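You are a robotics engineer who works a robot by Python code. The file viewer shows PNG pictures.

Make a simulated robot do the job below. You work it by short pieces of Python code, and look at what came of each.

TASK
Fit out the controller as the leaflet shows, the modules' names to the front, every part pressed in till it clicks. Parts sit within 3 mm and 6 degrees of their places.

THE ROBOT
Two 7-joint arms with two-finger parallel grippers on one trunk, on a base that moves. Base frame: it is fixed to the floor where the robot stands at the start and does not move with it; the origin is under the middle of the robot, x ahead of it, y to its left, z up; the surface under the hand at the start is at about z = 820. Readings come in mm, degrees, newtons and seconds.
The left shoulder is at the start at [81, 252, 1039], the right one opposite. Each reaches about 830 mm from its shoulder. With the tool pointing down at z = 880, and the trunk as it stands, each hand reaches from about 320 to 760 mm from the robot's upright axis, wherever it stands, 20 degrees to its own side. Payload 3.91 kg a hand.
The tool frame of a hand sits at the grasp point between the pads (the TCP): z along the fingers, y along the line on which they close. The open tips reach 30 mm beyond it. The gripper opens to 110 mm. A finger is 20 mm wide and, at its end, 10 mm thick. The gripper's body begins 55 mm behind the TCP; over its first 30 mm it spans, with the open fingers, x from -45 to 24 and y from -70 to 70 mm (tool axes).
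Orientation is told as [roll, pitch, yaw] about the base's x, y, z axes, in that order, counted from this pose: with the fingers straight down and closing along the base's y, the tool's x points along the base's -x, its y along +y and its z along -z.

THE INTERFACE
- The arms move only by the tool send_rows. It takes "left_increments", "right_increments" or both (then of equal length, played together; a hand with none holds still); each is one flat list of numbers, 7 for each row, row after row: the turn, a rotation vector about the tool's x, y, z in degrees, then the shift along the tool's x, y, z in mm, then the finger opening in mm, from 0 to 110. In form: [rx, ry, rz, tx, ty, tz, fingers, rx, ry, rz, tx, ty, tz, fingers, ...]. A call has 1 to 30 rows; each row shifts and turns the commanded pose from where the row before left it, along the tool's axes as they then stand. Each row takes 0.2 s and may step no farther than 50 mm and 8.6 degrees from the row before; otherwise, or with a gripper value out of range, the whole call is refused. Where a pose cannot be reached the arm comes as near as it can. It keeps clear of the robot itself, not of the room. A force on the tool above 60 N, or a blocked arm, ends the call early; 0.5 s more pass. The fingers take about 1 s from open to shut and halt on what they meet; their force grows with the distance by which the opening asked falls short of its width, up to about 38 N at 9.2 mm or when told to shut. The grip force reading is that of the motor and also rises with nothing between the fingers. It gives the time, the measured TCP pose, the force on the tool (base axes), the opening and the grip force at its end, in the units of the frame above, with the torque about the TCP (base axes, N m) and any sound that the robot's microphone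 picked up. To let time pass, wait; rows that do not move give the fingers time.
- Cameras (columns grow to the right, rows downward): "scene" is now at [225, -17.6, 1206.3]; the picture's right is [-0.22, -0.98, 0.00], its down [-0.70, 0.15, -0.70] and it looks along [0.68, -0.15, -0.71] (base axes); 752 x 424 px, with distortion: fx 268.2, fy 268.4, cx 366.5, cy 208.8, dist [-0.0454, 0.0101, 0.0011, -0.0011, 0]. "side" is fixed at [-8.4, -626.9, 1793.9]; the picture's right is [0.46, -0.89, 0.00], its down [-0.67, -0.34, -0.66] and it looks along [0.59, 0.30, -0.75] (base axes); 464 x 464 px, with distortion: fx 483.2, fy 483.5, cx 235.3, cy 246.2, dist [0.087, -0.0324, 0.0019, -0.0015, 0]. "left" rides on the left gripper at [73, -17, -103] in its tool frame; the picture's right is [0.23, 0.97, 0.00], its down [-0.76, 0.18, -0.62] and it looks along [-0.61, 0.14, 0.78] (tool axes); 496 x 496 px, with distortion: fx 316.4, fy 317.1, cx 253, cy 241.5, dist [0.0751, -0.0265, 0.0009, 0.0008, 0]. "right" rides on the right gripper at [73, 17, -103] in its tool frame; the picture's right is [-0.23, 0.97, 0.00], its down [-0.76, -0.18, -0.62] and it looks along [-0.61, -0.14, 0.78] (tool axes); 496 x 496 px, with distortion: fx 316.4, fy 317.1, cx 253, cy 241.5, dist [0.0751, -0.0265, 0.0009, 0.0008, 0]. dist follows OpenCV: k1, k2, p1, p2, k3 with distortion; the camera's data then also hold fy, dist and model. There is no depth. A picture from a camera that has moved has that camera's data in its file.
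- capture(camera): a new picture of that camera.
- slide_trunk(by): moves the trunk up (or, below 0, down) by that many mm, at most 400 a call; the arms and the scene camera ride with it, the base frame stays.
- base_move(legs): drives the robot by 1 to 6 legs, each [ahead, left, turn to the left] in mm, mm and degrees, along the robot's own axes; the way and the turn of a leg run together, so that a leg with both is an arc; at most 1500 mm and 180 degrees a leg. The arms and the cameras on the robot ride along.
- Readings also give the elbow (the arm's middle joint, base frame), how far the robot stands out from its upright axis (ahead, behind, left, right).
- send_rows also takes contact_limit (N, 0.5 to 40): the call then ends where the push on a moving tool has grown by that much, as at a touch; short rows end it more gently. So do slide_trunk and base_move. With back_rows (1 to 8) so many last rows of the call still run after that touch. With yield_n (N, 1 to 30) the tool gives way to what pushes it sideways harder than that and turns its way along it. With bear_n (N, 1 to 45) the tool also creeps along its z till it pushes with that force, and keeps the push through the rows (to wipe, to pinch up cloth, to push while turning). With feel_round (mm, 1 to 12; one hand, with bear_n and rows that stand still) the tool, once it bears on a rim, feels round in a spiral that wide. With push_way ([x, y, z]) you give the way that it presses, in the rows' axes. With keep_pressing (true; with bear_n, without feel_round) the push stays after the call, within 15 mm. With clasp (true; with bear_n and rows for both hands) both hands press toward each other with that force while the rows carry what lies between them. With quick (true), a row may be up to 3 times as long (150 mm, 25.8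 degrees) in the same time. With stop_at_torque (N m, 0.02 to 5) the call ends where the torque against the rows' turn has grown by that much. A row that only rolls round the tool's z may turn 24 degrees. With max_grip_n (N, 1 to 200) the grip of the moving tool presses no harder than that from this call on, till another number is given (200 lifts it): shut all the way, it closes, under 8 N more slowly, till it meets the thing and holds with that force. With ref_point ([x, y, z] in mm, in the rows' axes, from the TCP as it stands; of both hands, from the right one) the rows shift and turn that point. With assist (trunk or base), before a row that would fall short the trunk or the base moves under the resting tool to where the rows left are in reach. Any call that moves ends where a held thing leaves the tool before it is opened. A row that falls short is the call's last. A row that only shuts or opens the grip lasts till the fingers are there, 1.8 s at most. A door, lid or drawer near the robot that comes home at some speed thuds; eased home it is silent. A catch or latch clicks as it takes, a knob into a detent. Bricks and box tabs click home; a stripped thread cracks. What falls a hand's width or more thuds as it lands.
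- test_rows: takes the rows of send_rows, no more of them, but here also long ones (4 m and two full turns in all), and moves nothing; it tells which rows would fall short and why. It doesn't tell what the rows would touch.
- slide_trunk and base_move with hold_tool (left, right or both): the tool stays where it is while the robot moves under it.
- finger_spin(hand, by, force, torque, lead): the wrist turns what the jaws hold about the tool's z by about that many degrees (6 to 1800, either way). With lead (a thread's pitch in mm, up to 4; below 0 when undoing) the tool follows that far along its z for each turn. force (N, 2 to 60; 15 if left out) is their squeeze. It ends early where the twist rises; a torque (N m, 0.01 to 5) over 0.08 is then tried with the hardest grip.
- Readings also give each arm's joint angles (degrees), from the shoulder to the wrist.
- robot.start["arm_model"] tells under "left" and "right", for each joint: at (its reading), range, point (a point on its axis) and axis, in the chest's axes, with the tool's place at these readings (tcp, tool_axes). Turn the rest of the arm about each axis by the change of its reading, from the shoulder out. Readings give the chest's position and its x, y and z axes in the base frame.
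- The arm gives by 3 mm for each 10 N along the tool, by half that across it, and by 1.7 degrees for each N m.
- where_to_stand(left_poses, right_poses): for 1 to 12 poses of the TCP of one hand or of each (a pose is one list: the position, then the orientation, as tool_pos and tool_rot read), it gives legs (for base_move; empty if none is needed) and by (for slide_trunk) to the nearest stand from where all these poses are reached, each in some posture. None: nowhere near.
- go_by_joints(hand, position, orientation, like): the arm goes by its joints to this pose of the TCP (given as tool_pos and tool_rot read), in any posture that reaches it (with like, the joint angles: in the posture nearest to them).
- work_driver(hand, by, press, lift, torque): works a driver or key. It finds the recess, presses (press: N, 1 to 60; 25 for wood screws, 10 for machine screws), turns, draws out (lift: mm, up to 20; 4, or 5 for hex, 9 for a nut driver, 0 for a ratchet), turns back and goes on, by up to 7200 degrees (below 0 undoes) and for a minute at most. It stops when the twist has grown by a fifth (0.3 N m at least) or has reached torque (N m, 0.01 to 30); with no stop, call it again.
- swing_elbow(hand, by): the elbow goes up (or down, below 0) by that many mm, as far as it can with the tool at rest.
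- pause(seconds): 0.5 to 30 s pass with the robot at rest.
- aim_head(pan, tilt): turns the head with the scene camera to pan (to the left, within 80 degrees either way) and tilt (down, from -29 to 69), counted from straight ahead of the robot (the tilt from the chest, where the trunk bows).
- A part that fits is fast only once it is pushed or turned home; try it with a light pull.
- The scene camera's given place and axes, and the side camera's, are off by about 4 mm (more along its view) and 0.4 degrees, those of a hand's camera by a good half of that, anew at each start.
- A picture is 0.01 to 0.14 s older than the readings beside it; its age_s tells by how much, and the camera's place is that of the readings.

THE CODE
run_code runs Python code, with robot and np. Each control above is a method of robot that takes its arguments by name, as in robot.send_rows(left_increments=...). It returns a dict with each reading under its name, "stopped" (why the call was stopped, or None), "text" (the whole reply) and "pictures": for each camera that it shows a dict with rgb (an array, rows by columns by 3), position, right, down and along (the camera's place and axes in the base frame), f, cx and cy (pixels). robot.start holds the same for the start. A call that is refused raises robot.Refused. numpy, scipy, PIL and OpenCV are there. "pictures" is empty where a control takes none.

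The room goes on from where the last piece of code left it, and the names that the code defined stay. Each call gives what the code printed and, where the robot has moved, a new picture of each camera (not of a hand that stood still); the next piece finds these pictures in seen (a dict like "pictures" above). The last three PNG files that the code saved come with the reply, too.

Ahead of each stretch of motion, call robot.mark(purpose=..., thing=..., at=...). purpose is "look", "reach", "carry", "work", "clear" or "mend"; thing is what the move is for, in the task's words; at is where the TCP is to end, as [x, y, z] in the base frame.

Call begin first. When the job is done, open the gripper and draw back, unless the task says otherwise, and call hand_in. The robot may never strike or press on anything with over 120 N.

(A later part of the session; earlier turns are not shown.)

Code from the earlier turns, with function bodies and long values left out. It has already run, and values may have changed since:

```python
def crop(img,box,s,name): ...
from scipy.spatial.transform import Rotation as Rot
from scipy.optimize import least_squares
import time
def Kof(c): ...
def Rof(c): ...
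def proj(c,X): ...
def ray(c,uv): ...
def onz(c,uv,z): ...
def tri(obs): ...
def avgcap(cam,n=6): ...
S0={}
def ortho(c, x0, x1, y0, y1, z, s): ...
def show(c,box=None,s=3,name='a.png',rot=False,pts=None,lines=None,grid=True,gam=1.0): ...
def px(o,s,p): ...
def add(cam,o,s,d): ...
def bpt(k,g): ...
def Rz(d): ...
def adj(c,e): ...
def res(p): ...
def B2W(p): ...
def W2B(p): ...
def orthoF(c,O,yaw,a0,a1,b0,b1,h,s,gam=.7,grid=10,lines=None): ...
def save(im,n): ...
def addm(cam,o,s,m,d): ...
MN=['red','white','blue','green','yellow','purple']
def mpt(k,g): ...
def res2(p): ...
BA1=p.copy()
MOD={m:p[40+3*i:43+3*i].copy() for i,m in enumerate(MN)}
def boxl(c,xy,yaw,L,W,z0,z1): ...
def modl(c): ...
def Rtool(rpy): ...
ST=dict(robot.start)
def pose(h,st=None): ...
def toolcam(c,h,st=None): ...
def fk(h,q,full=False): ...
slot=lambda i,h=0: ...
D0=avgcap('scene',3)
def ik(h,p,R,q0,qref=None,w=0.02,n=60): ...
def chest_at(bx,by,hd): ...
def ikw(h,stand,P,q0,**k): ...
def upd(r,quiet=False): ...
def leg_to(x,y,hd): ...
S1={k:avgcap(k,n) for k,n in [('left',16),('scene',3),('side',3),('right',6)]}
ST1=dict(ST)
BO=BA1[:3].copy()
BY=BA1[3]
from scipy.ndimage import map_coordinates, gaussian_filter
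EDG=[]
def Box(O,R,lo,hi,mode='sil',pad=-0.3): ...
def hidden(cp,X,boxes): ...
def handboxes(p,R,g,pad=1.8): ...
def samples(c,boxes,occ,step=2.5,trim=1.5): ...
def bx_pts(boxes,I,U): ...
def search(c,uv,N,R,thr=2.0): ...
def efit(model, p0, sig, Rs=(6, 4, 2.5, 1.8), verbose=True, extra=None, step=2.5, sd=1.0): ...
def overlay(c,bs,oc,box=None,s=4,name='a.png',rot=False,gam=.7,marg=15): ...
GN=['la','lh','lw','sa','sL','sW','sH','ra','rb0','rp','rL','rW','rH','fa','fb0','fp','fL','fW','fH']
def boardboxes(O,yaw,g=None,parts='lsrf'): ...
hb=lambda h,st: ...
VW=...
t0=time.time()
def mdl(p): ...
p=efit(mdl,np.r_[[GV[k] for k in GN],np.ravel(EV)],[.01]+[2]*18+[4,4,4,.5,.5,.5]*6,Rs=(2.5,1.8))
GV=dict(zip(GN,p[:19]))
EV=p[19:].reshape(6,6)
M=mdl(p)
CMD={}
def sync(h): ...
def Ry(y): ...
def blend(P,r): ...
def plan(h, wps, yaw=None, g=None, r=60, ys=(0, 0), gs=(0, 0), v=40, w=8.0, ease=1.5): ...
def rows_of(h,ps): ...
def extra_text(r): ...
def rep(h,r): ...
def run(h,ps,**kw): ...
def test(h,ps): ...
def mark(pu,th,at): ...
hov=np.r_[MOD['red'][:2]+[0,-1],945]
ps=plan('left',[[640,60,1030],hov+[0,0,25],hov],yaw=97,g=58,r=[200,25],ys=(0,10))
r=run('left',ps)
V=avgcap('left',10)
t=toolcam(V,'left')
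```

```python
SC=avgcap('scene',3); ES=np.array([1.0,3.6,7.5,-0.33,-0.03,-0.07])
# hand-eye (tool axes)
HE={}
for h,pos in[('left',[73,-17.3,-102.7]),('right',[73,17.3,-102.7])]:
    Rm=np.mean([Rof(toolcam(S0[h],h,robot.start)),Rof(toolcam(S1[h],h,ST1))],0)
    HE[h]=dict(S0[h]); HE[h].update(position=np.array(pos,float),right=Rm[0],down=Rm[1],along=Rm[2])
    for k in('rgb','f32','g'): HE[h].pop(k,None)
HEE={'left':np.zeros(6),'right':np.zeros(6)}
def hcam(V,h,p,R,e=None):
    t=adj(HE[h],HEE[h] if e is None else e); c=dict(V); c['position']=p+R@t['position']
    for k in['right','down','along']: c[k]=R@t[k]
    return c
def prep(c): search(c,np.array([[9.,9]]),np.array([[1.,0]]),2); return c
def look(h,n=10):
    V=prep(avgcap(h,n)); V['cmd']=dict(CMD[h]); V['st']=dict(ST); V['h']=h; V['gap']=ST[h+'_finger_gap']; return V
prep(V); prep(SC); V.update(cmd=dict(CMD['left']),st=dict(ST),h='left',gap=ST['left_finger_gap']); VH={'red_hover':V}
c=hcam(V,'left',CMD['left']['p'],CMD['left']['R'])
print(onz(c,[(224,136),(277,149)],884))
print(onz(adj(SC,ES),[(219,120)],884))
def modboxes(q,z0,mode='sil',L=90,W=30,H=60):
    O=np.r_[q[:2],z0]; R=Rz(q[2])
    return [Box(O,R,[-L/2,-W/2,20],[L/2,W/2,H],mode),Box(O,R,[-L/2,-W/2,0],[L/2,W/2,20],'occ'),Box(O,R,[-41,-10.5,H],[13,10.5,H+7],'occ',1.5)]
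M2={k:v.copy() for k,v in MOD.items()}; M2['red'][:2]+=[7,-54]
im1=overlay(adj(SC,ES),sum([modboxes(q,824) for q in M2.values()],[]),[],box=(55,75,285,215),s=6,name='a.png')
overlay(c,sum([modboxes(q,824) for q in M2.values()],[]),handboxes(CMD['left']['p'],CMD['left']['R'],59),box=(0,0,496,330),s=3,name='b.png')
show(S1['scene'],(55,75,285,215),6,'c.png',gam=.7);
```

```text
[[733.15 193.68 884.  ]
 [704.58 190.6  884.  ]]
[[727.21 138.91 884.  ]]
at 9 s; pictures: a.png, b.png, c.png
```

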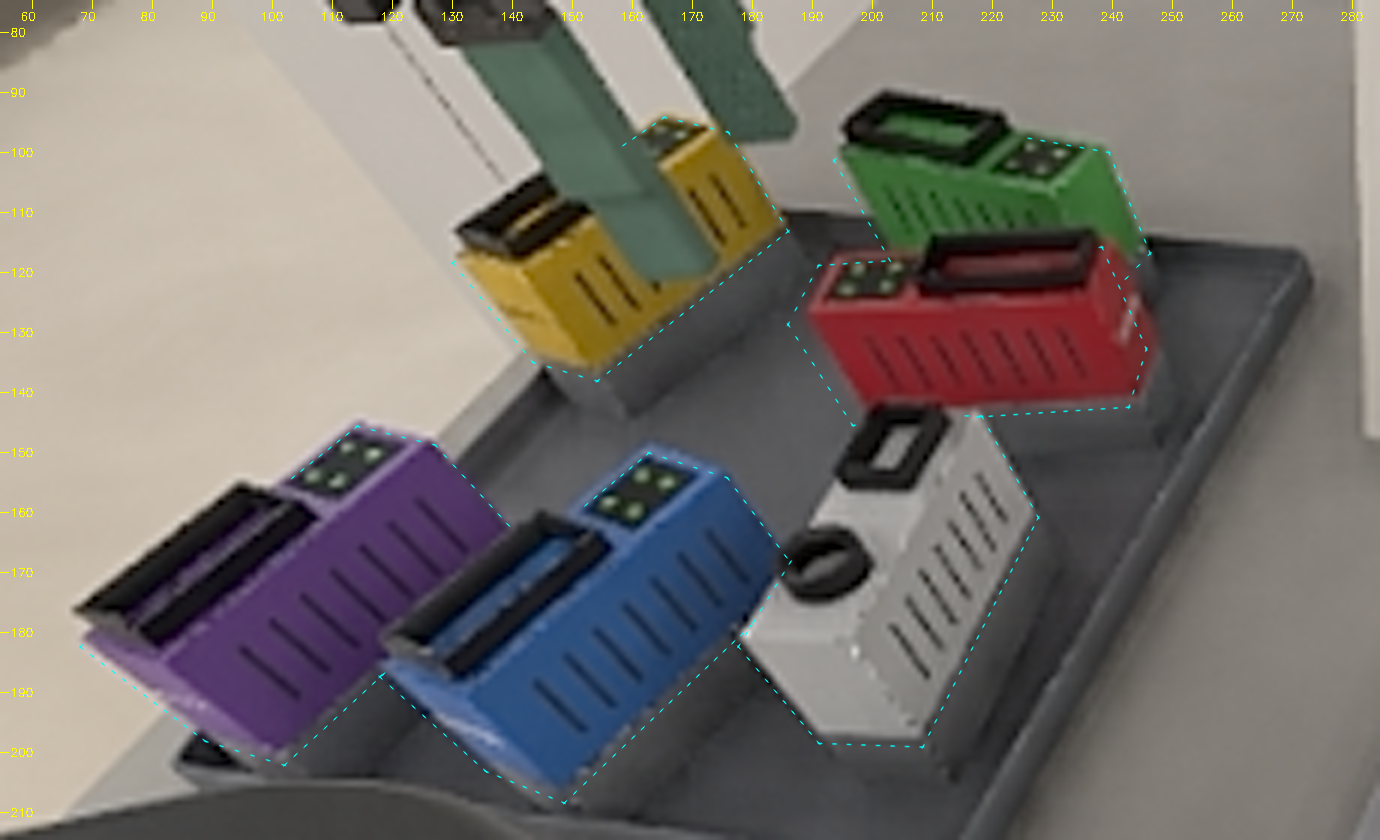

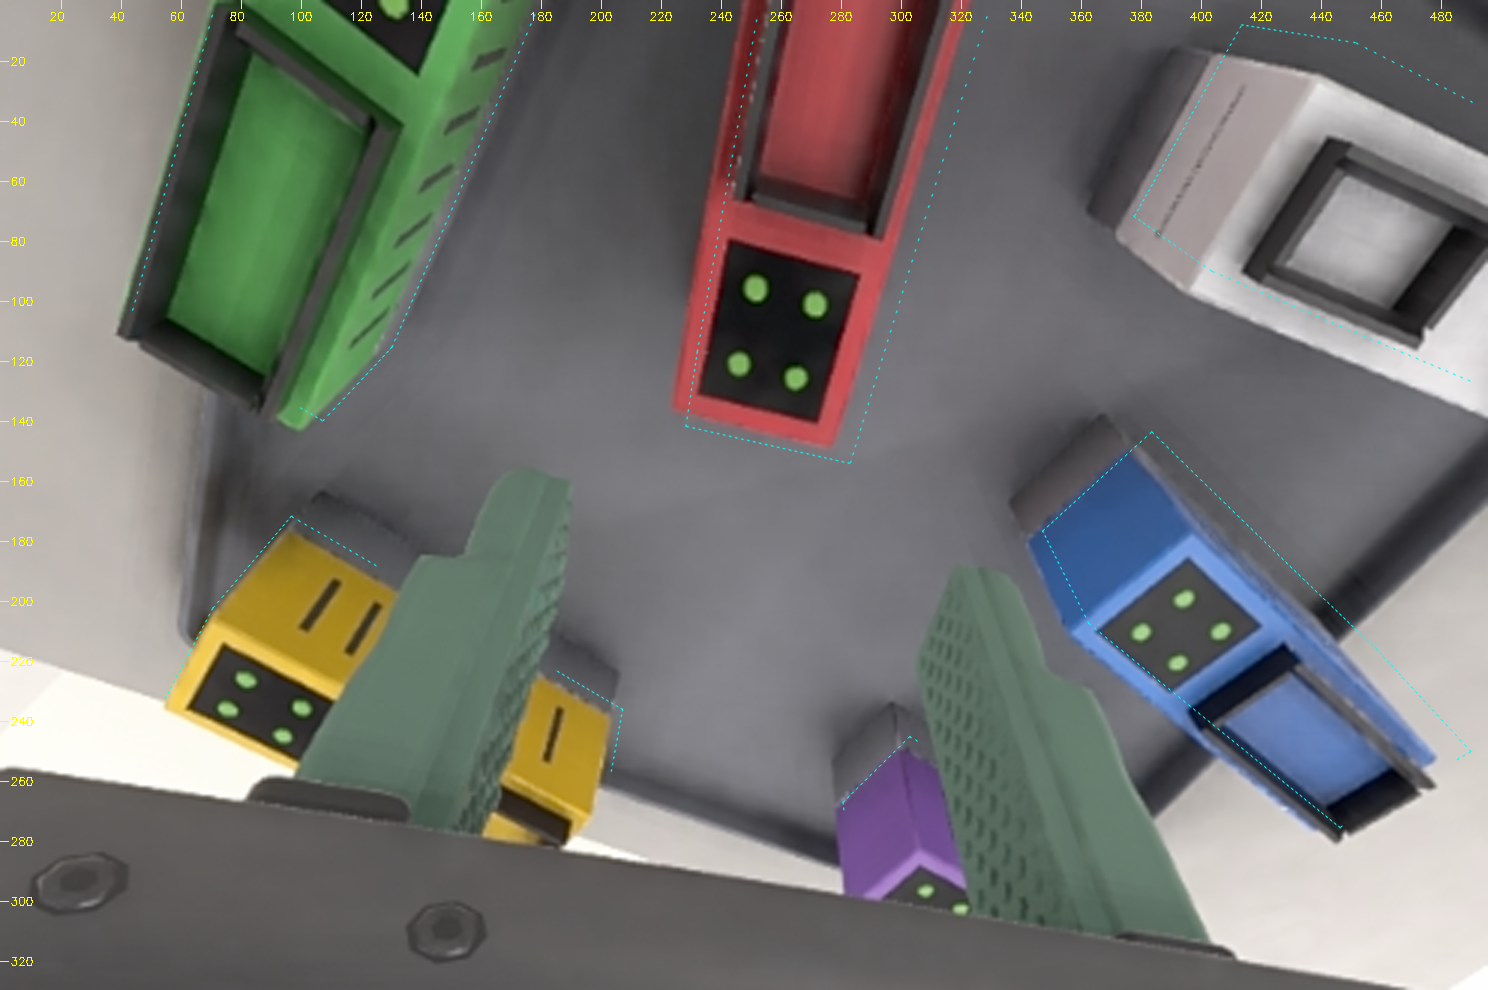

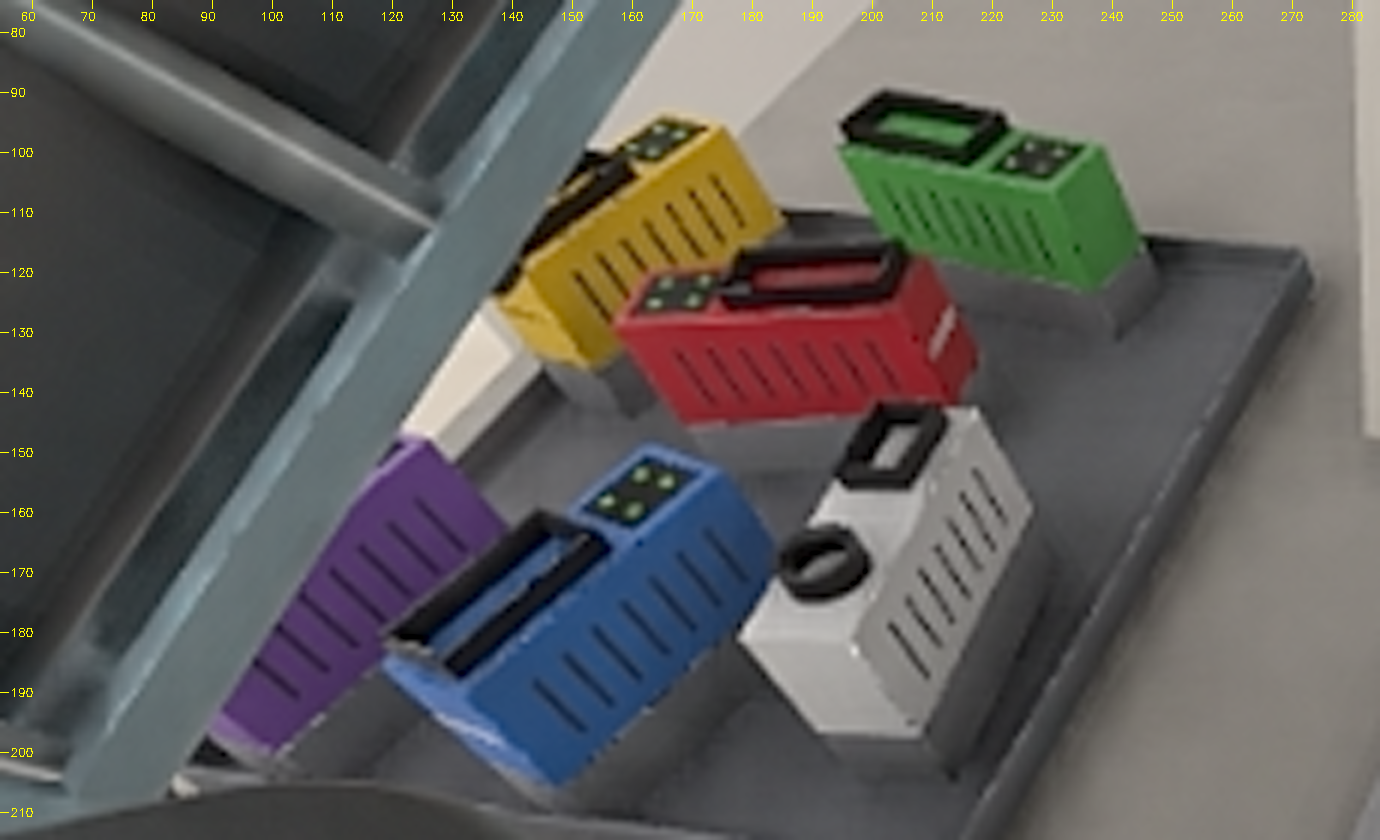

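```python
I3=np.eye(3); Z3=np.zeros(3)
def fingl(c,g):
    L=[]
    for s in(-1,1):
        y=s*g/2
        for P in([[10,y,-50],[10,y,30],[-10,y,30],[-10,y,-50]],[[10,y,30],[10,y+s*10,30],[10,y+s*10,3],[10,y+s*15,2],[10,y+s*15,-50]]):
            P=np.array(P,float); Q=np.concatenate([np.linspace(P[i],P[i+1],10) for i in range(len(P)-1)]); L.append(proj(c,Q))
    return L
c=hcam(V,'left',Z3,I3); show(c,(90,140,420,325),4.8,'a.png',gam=.7,lines=fingl(c,58.5))
c=hcam(S1['left'],'left',Z3,I3); show(c,(0,125,496,335),3.2,'b.png',gam=.7,lines=fingl(c,110))
c=hcam(S1['right'],'right',Z3,I3); show(c,(0,125,496,335),3.2,'c.png',gam=.7,lines=fingl(c,110));
```

```text
at 9 s; pictures: a.png, b.png, c.png
```

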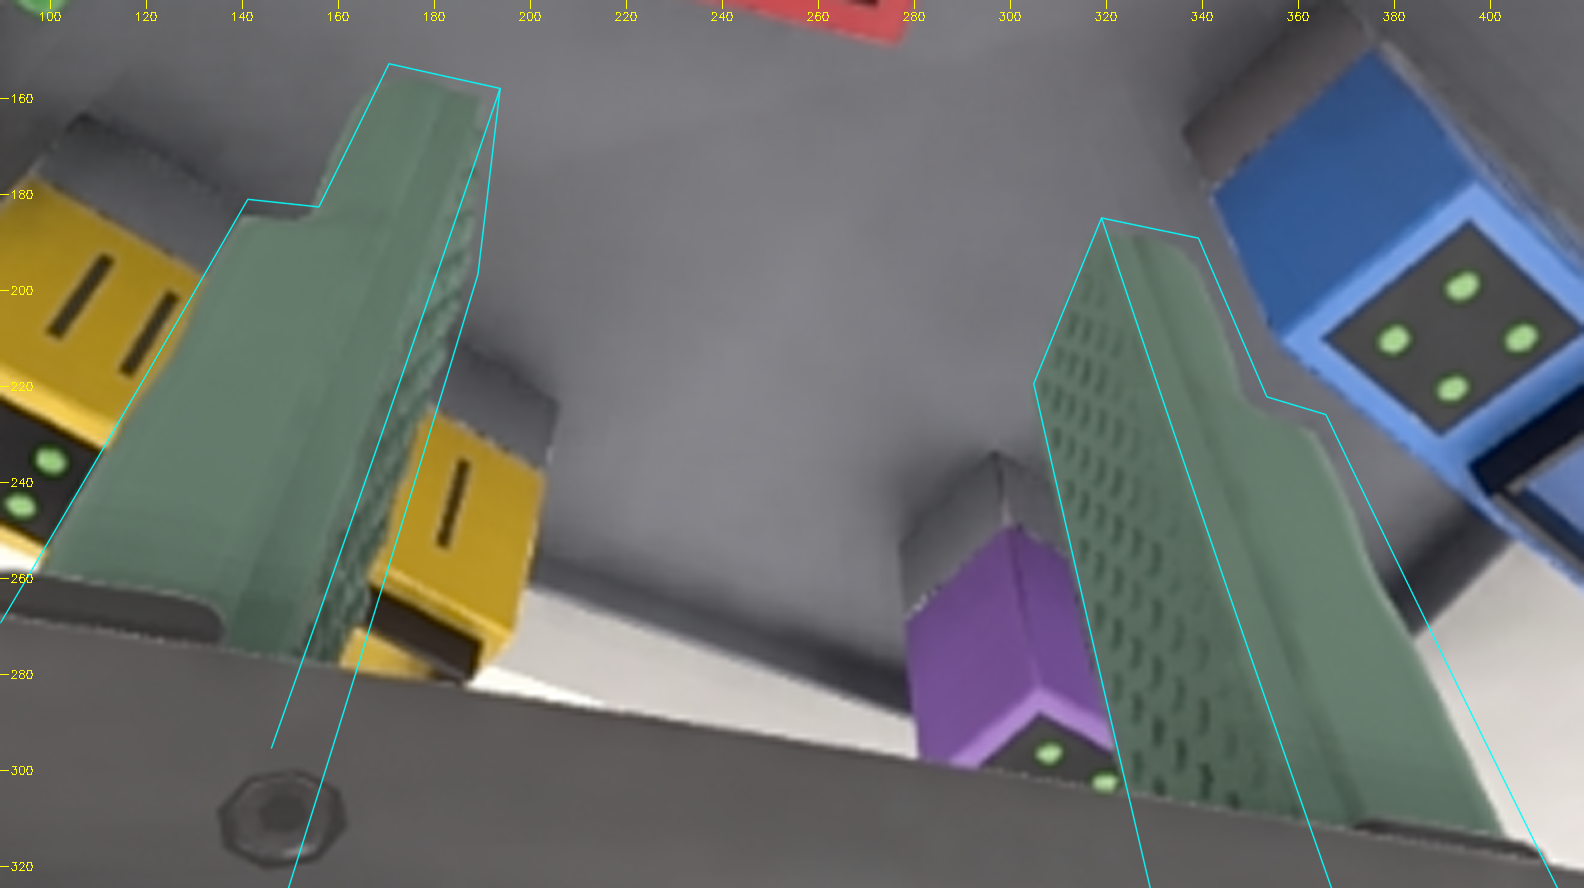

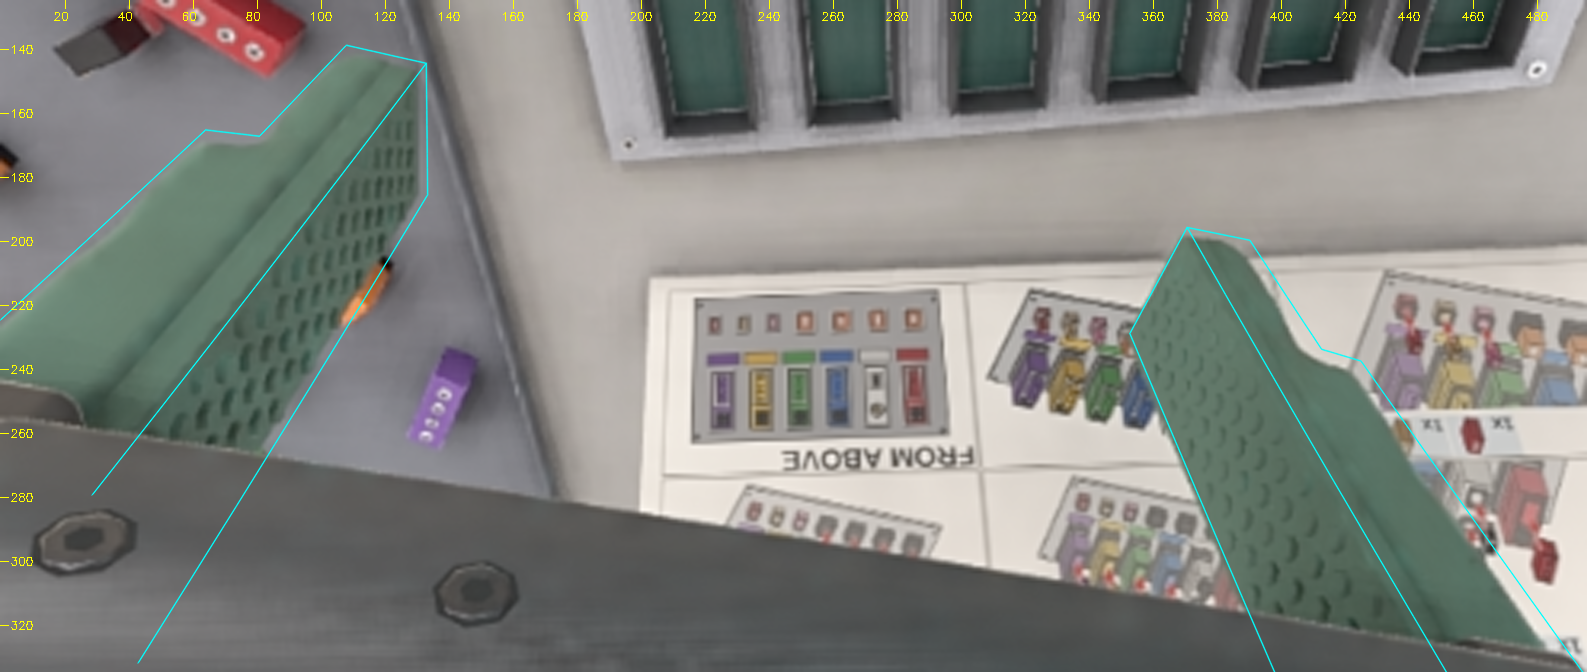

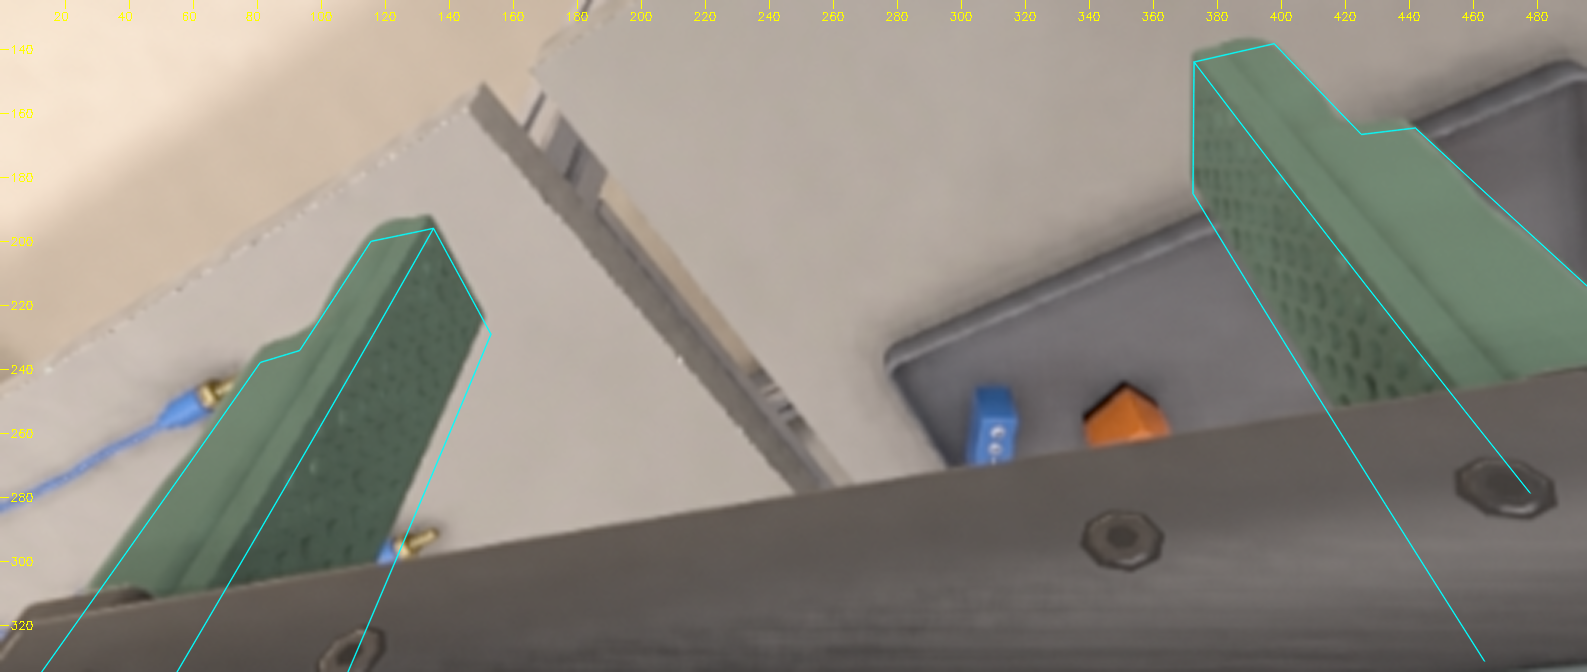

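```python
def fingboxes(g,d):
    w,t1,t2=d; L=[]
    for s in(-1,1):
        a,b=sorted([s*g/2,s*(g/2+t1)]); L.append(Box(Z3,I3,[-w,a,2],[w,b,30],'sil',-.1))
        a,b=sorted([s*g/2,s*(g/2+t2)]); L.append(Box(Z3,I3,[-w,a,-60],[w,b,1],'sil nobot notop',-.1))
    return L
body=handboxes(Z3,I3,110)[:2]
FV=[('left',V,58.3),('left',S1['left'],110),('left',S0['left'],110),('right',S1['right'],110),('right',S0['right'],110)]
def mdl(p): return [(hcam(v,h,Z3,I3,p[:6] if h=='left' else p[6:12]),fingboxes(g,p[12:]),body) for h,v,g in FV]
p=efit(mdl,np.r_[np.zeros(12),10,9.5,15],[1.5,1.5,2,.1,.1,.1]*2+[.3,.5,.5],Rs=(6,4,2.5),sd=2); print(p,efit.sd)
HEE['left']=p[:6].copy(); HEE['right']=p[6:12].copy()
for h in HEE: print(adj(HE[h],HEE[h])['position'])
M=mdl(p); overlay(*M[0],s=4,name='a.png')
def vcam(V,dp=Z3,dr=Z3): return hcam(V,V['h'],V['cmd']['p']+dp,Rot.from_rotvec(np.radians(dr)).as_matrix()@V['cmd']['R'])
def vocc(V,dp=Z3): return handboxes(V['cmd']['p']+dp,V['cmd']['R'],V['gap'])
def allmods(p,z0,L=90,W=30): return sum([modboxes(p[3*i:3*i+3],z0,L=L,W=W) for i in range(6)],[])
M2['red'][:2]=[724,146]
def mdl(p):
    bs=allmods(p,p[18],p[19],p[20])
    return [(vcam(V,p[21:24]),bs,vocc(V,p[21:24])),(adj(SC,p[24:30]),bs+boardboxes(BO,BY),vocc(V))]
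p0=np.r_[np.ravel([M2[m] for m in MN]),824,90,30,-3,2,2,ES]
p=efit(mdl,p0,[4,4,2]*6+[3,.5,.5,3,3,3,3,3,3,.4,.4,.4],Rs=(7,5,3,2)); print(p[:18].reshape(6,3),p[18:])
M=mdl(p); overlay(*M[0],box=(0,0,496,330),s=3,name='b.png'); overlay(*M[1],box=(55,75,285,215),s=6,name='c.png'); PM=p.copy()
```

```text
n 964 rms 0.45
[ 0.8  -0.57  0.74 -0.   -0.02  0.02  0.68  1.99  0.05  0.04 -0.01  0.14  9.54  9.41 14.28] [0.24 0.29 0.29 0.09 0.09 0.07 0.28 0.32 0.32 0.09 0.1  0.07 0.09 0.18 0.15]
[  73.17  -16.52 -101.76]
[  71.3    17.59 -103.9 ]
n 1386 rms 0.28
[[ 724.18  144.45   96.89]
 [ 615.58  130.71  179.46]
 [ 595.41  209.76  -21.08]
 [ 793.31  170.48 -106.63]
 [ 768.96  293.32  -18.38]
 [ 604.03  301.41  -15.11]] [823.4   89.84  27.64  -0.66   0.93  -0.78   1.55   5.43   7.25  -0.26   0.04  -0.08]
at 9 s; pictures: a.png, b.png, c.png
```

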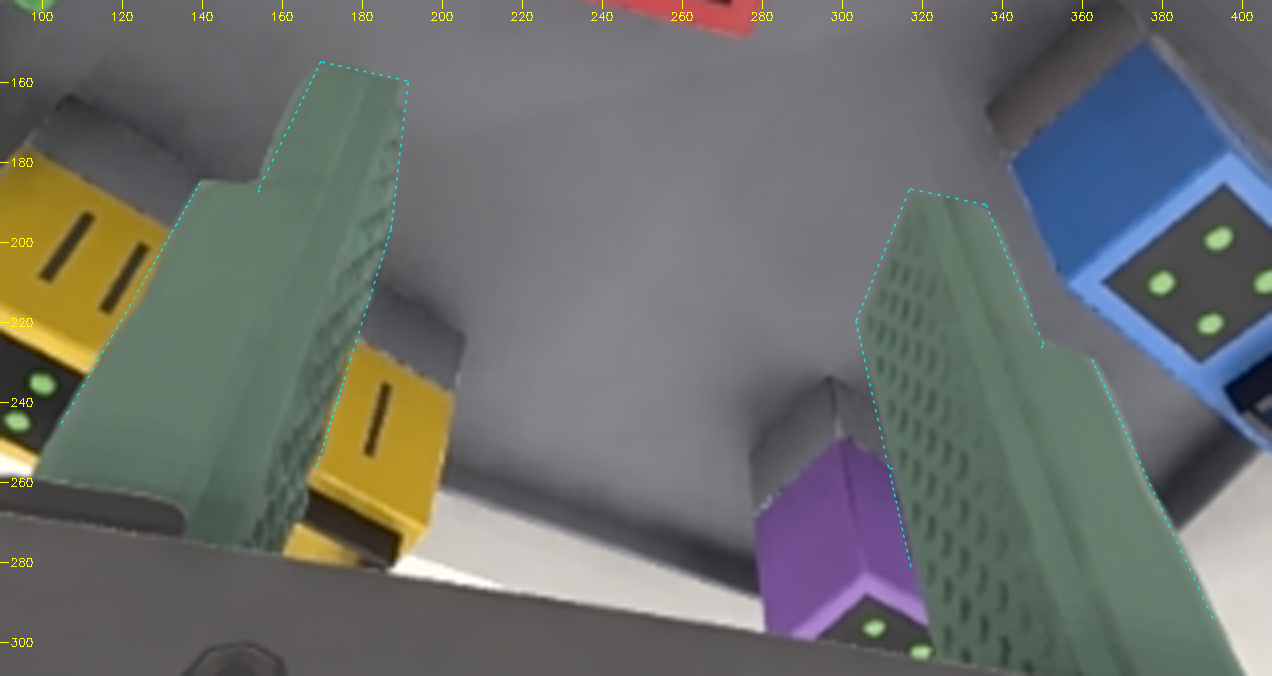

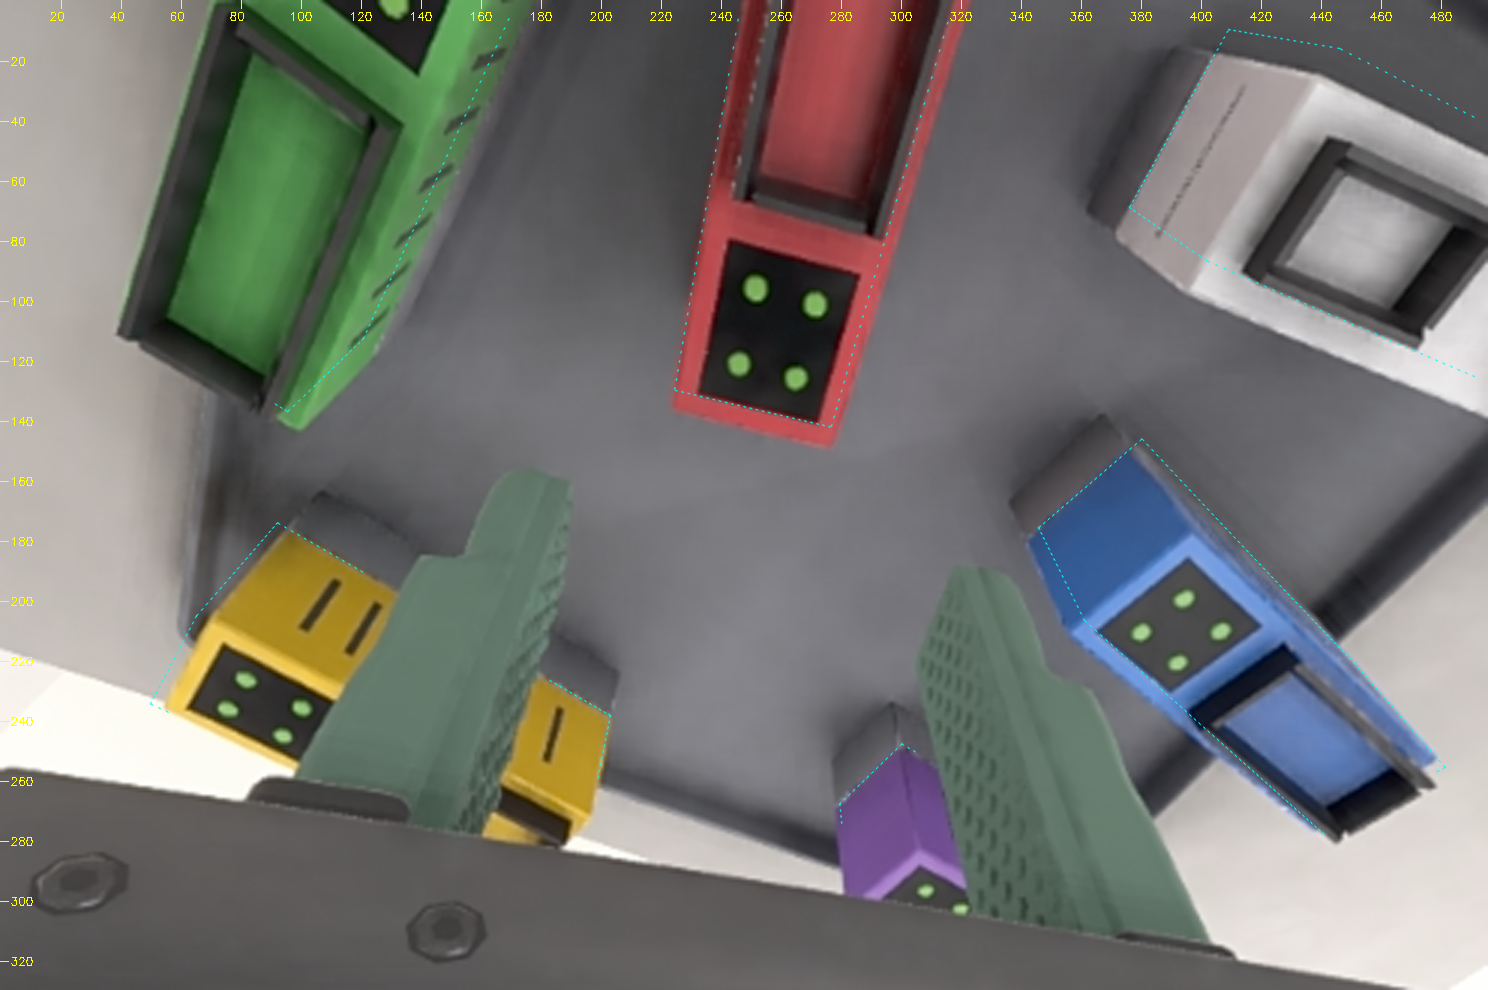

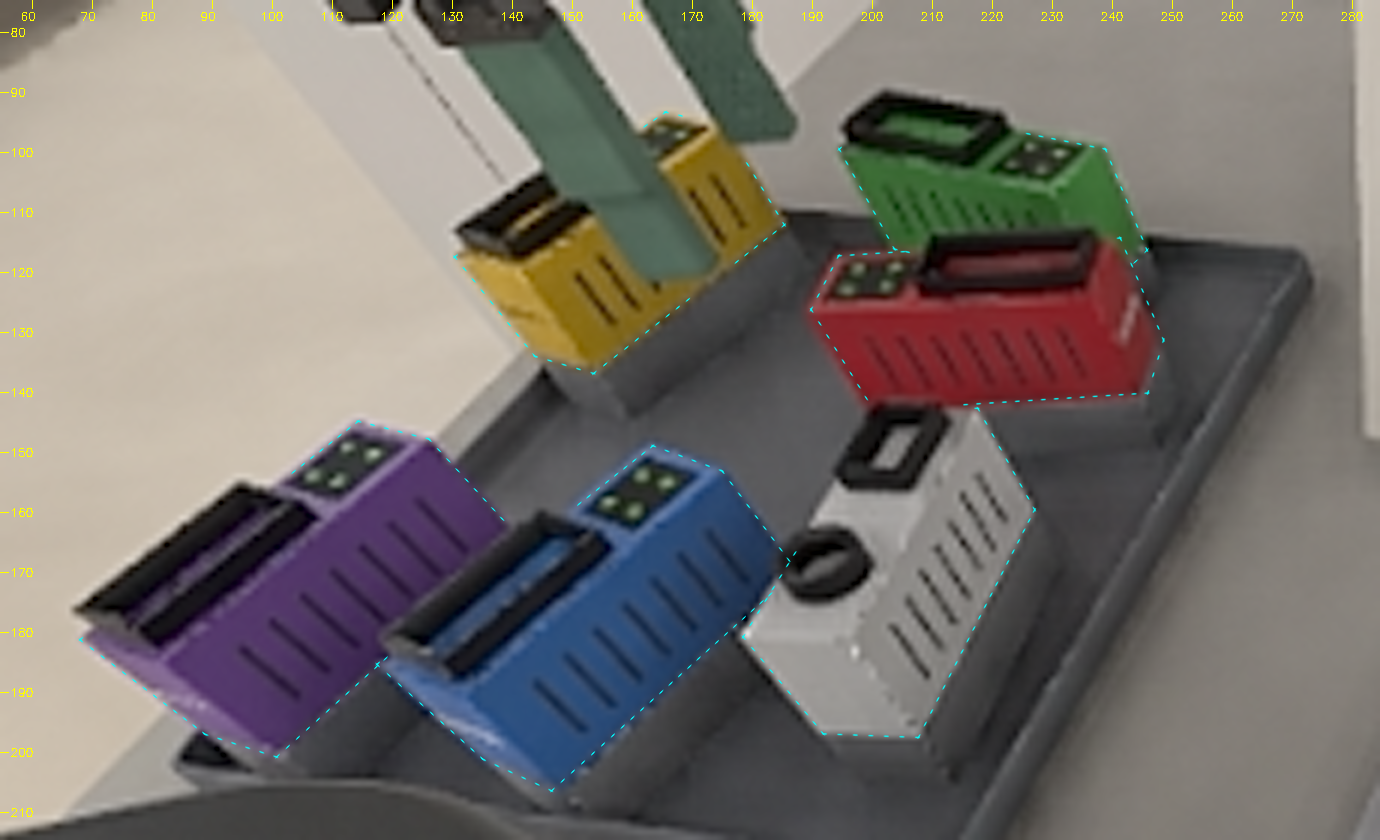

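```python
COL=dict(red=(170,30,35),blue=(45,100,185),green=(55,150,50),yellow=(215,165,25),purple=(115,55,160),orange=(220,105,30),pink=(215,90,145),tan=(185,140,80))
def colscore(rgb,col):
    if col=='white': return rgb.min(-1)/60.
    if col=='black': return -rgb.max(-1)/40.
    t=np.array(COL[col],float); t=(t-t.mean())/(t.mean()+10); n=np.linalg.norm(t); t/=n
    m=rgb.mean(-1,keepdims=True); ch=(rgb-m)/(m+10); a=ch@t; pr=np.linalg.norm(ch-a[...,None]*t,axis=-1)
    return np.clip((a-1.5*pr)/n,-.1,.8)
def search(c,uv,N,R,thr=2.0,cols=None):
    if 'g' not in c:
        src=c['f32'] if 'f32' in c else c['rgb'].astype(np.float32)
        c['g']=gaussian_filter(src,(.6,.6,0))
    ds=np.arange(-R-2,R+2.01,.25); T=np.c_[N[:,1],-N[:,0]]; prof=0
    for tt in(-1,0,1):
        P=uv[:,None]+N[:,None]*ds[None,:,None]+T[:,None]*tt
        prof=prof+np.stack([map_coordinates(c['g'][...,k],[P[...,1],P[...,0]],order=1,mode='nearest') for k in range(3)],-1)/3
    G=np.linalg.norm(prof[:,10:-6]-prof[:,6:-10],axis=2); d=ds[8:-8]
    W=np.ones_like(G)
    if cols is not None:
        for col in set(cols):
            if col is None: continue
            k=np.array([x==col for x in cols]); s=colscore(prof[k],col); W[k]=np.clip((s[:,:-16]-s[:,16:]-.06)/.3,0,1)
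    pk=np.zeros_like(G,bool); pk[:,1:-1]=(G[:,1:-1]>=G[:,:-2])&(G[:,1:-1]>=G[:,2:])
    sc=np.where(pk,W*np.sqrt(G)*np.exp(-.5*(d/(R*.9))**2),0); j=sc.argmax(1); n=np.arange(len(j)); j=np.clip(j,1,len(d)-2)
    a,b,e=G[n,j-1],G[n,j],G[n,j+1]; off=np.clip(.5*(a-e)/np.minimum(a-2*b+e,-1e-6),-.5,.5)
    ok=(sc.max(1)>0)&(b>thr)
    return uv+N*(d[j]+off*.25)[:,None],ok,np.clip(b/15,.25,1)*np.clip(W[n,j],.3,1)
def efit(model,p0,sig,Rs=(6,4,2.5,1.8),verbose=True,extra=None,step=2.5,sd=1.0,init=None):
    p=np.array(p0 if init is None else init,float); p0=np.array(p0,float); sig=np.array(sig,float)
    for R in Rs:
        M=[]; tot=0
        for c,bs,oc in model(p):
            I,U,uv,N=samples(c,bs,oc,step); tot+=len(I)
            if len(I)==0: M.append(None); continue
            cen=proj(c,[b['c'] for b in bs])[I]; N=N*np.sign(((uv-cen)*N).sum(1)+1e-9)[:,None]
            m,ok,w=search(c,uv,N,R,cols=[bs[i].get('col') for i in I]); M.append((I[ok],U[ok],m[ok],N[ok],w[ok]))
        def f(x):
            q=p0+(x-10)*sig; r=[]
            for (c,bs,oc),mm in zip(model(q),M):
                if mm is None or len(mm[0])==0: continue
                I,U,m,N,w=mm; e=((proj(c,bx_pts(bs,I,U))-m)*N).sum(1); k=max(.6,R/2)
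                r.append(np.sign(e)*k*np.sqrt(np.log1p((e/k)**2))*w/sd)
            f.n=sum(len(a) for a in r)
            if extra is not None: r.append(extra(q))
            return np.concatenate(r+[x-10])
        s=least_squares(f,(p-p0)/sig+10,method='lm',max_nfev=25*(len(p)+1)); p=p0+(s.x-10)*sig
    efit.sd=np.sqrt(np.diag(np.linalg.inv(s.jac.T@s.jac)))*sig
    if verbose: print('n',f.n,'of',tot,'rms %.2f'%(np.sqrt(np.mean(s.fun[:f.n]**2))*sd))
    return p
def colb(b,col): b['col']=col; return b
MD=dict(L=90,W=30,H=60,hm=20)
def modboxes(q,z0,col,R=None,O=None,D=None):
    D=D or MD; L,W,H,hm=D['L'],D['W'],D['H'],D['hm']
    O=np.r_[q[:2],z0] if O is None else O; R=Rz(q[2]) if R is None else R
    out=[colb(Box(O,R,[-L/2,-W/2,hm],[L/2,W/2,H],'sil',-.15),col),Box(O,R,[-L/2,-W/2,0],[L/2,W/2,hm-.3],'occ',-.15)]
    if col=='white': out+=[Box(O,R,[-37,-10,H],[-8,10,H+7],'occ',1.),Box(O,R,[10,-10,H],[31,10,H+7],'occ',1.)]
    else: out+=[Box(O,R,[-41,-11,H],[13,11,H+7],'occ',1.)]
    return out
def allmods(p,z0,D=None): return sum([modboxes(p[3*i:3*i+3],z0,MN[i],D=D) for i in range(6)],[])
def mdl(p):
    bs=allmods(p,p[18],dict(L=p[19],W=p[20],H=60,hm=p[30]))
    return [(vcam(V,p[21:24]),bs,vocc(V,p[21:24])),(adj(SC,p[24:30]),bs+boardboxes(BO,BY),vocc(V))]
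p0=np.r_[np.ravel([M2[m] for m in MN]),824,90,30,-2,-2,0,ES,20]
p=efit(mdl,p0,[4,4,2]*6+[3,.5,.5,3,3,3,3,3,3,.4,.4,.4,1],Rs=(12,9,6,3,2)); print(p[:18].reshape(6,3),p[18:])
M=mdl(p); overlay(*M[0],box=(0,0,496,330),s=3,name='b.png'); overlay(*M[1],box=(55,75,285,215),s=6,name='c.png'); PM=p.copy()
```

```text
n 1515 of 1562 rms 0.28
[[ 722.67  145.55   96.35]
 [ 615.42  130.82  179.89]
 [ 595.67  209.12  -18.88]
 [ 794.01  171.45 -106.35]
 [ 768.75  292.73  -18.41]
 [ 603.72  300.76  -14.96]] [823.3   89.37  29.81  -0.26  -2.78   2.17   1.16   5.56   7.31  -0.27  -0.01  -0.05  20.94]
at 9 s; pictures: b.png, c.png
```

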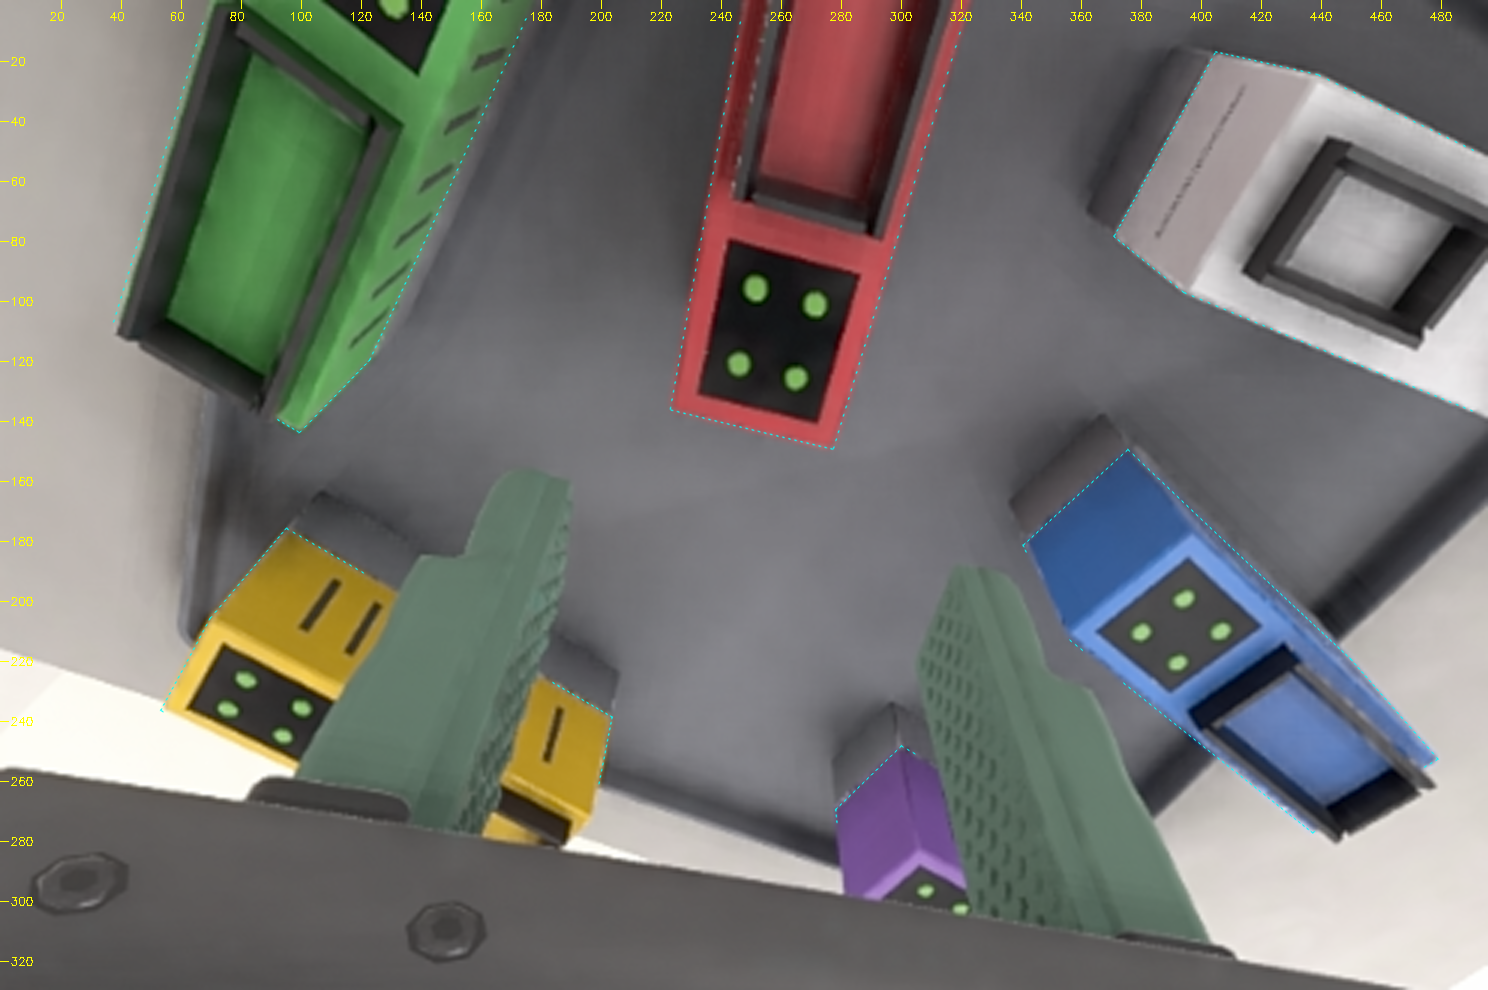

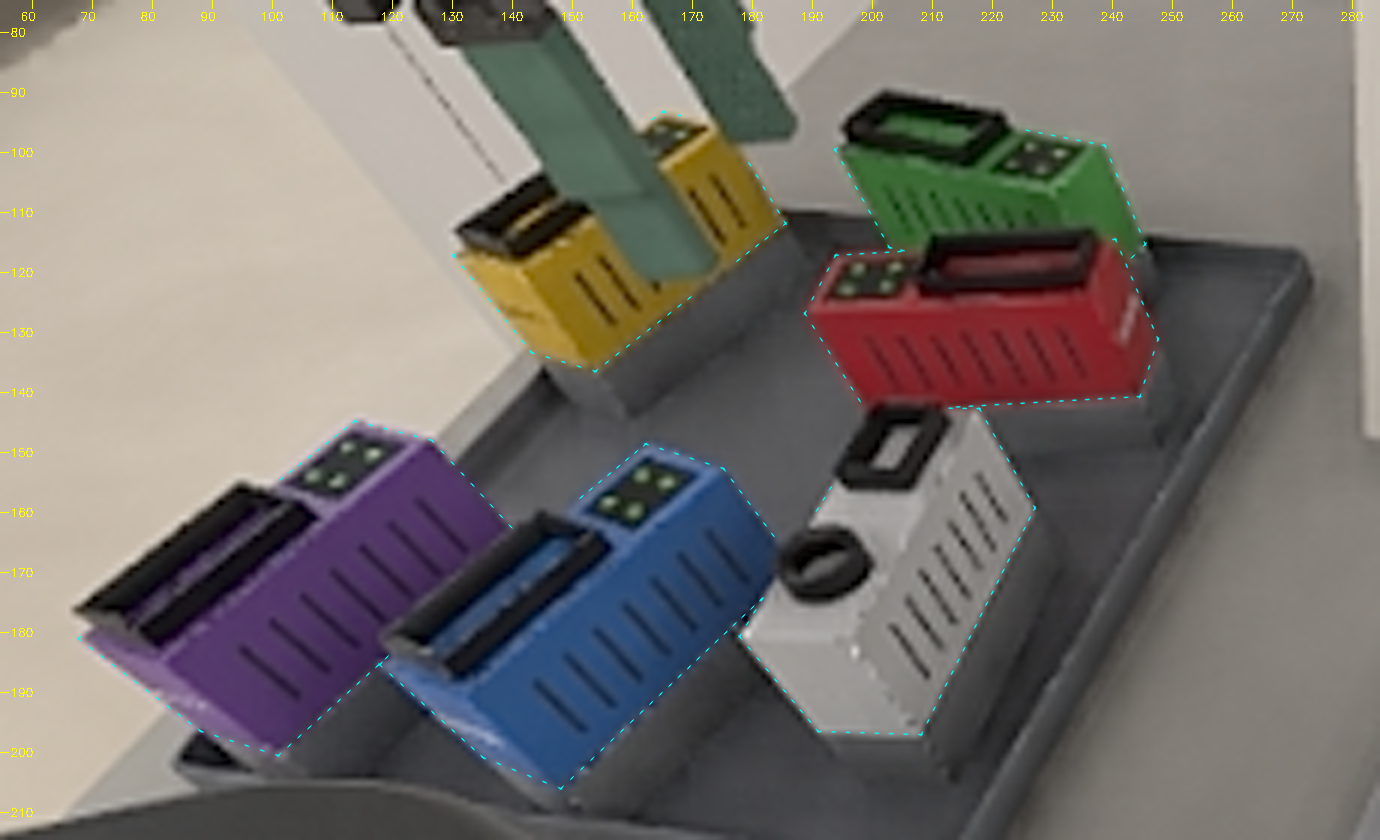

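```python
MOD={m:PM[3*i:3*i+3].copy() for i,m in enumerate(MN)}; MD.update(L=89.6,W=29.8,hm=21)
dp=PM[21:24]; tgt=np.r_[MOD['red'][:2],823.3+60]-dp; print(tgt)
def grip(h,g,**kw):
    C=CMD[h]; return run(h,[(C['p'],C['R'],g,C['yaw'])],**kw)
mark('reach','POWER module (red)',tgt)
ps=plan('left',[np.r_[tgt[:2],938],tgt],yaw=MOD['red'][2],g=50,r=[(35,22)],ys=(0,40),gs=(0,40),v=30)
C=ps[-1]; r=run('left',ps+[(C[0],C[1],18,C[3])])
V=look('left'); VH['red_held']=V
show(V,(0,0,496,330),3,'a.png',gam=.7);
```

```text
[722.93 148.33 881.13]
t 10.6 pos [723.3, 148.1, 883.5] rot [-0.1, 0.1, 96.4] d [ 0.4 -0.2  2.4] F [0.1, -1.1, 0.3] T [0.02, -0.03, -0.01] gap 29.5 37.9 stop None ["left joints allow a turn about the tool's z of: [130.0, -200.0]"]
at 11 s; pictures: scene, left, side, a.png
```

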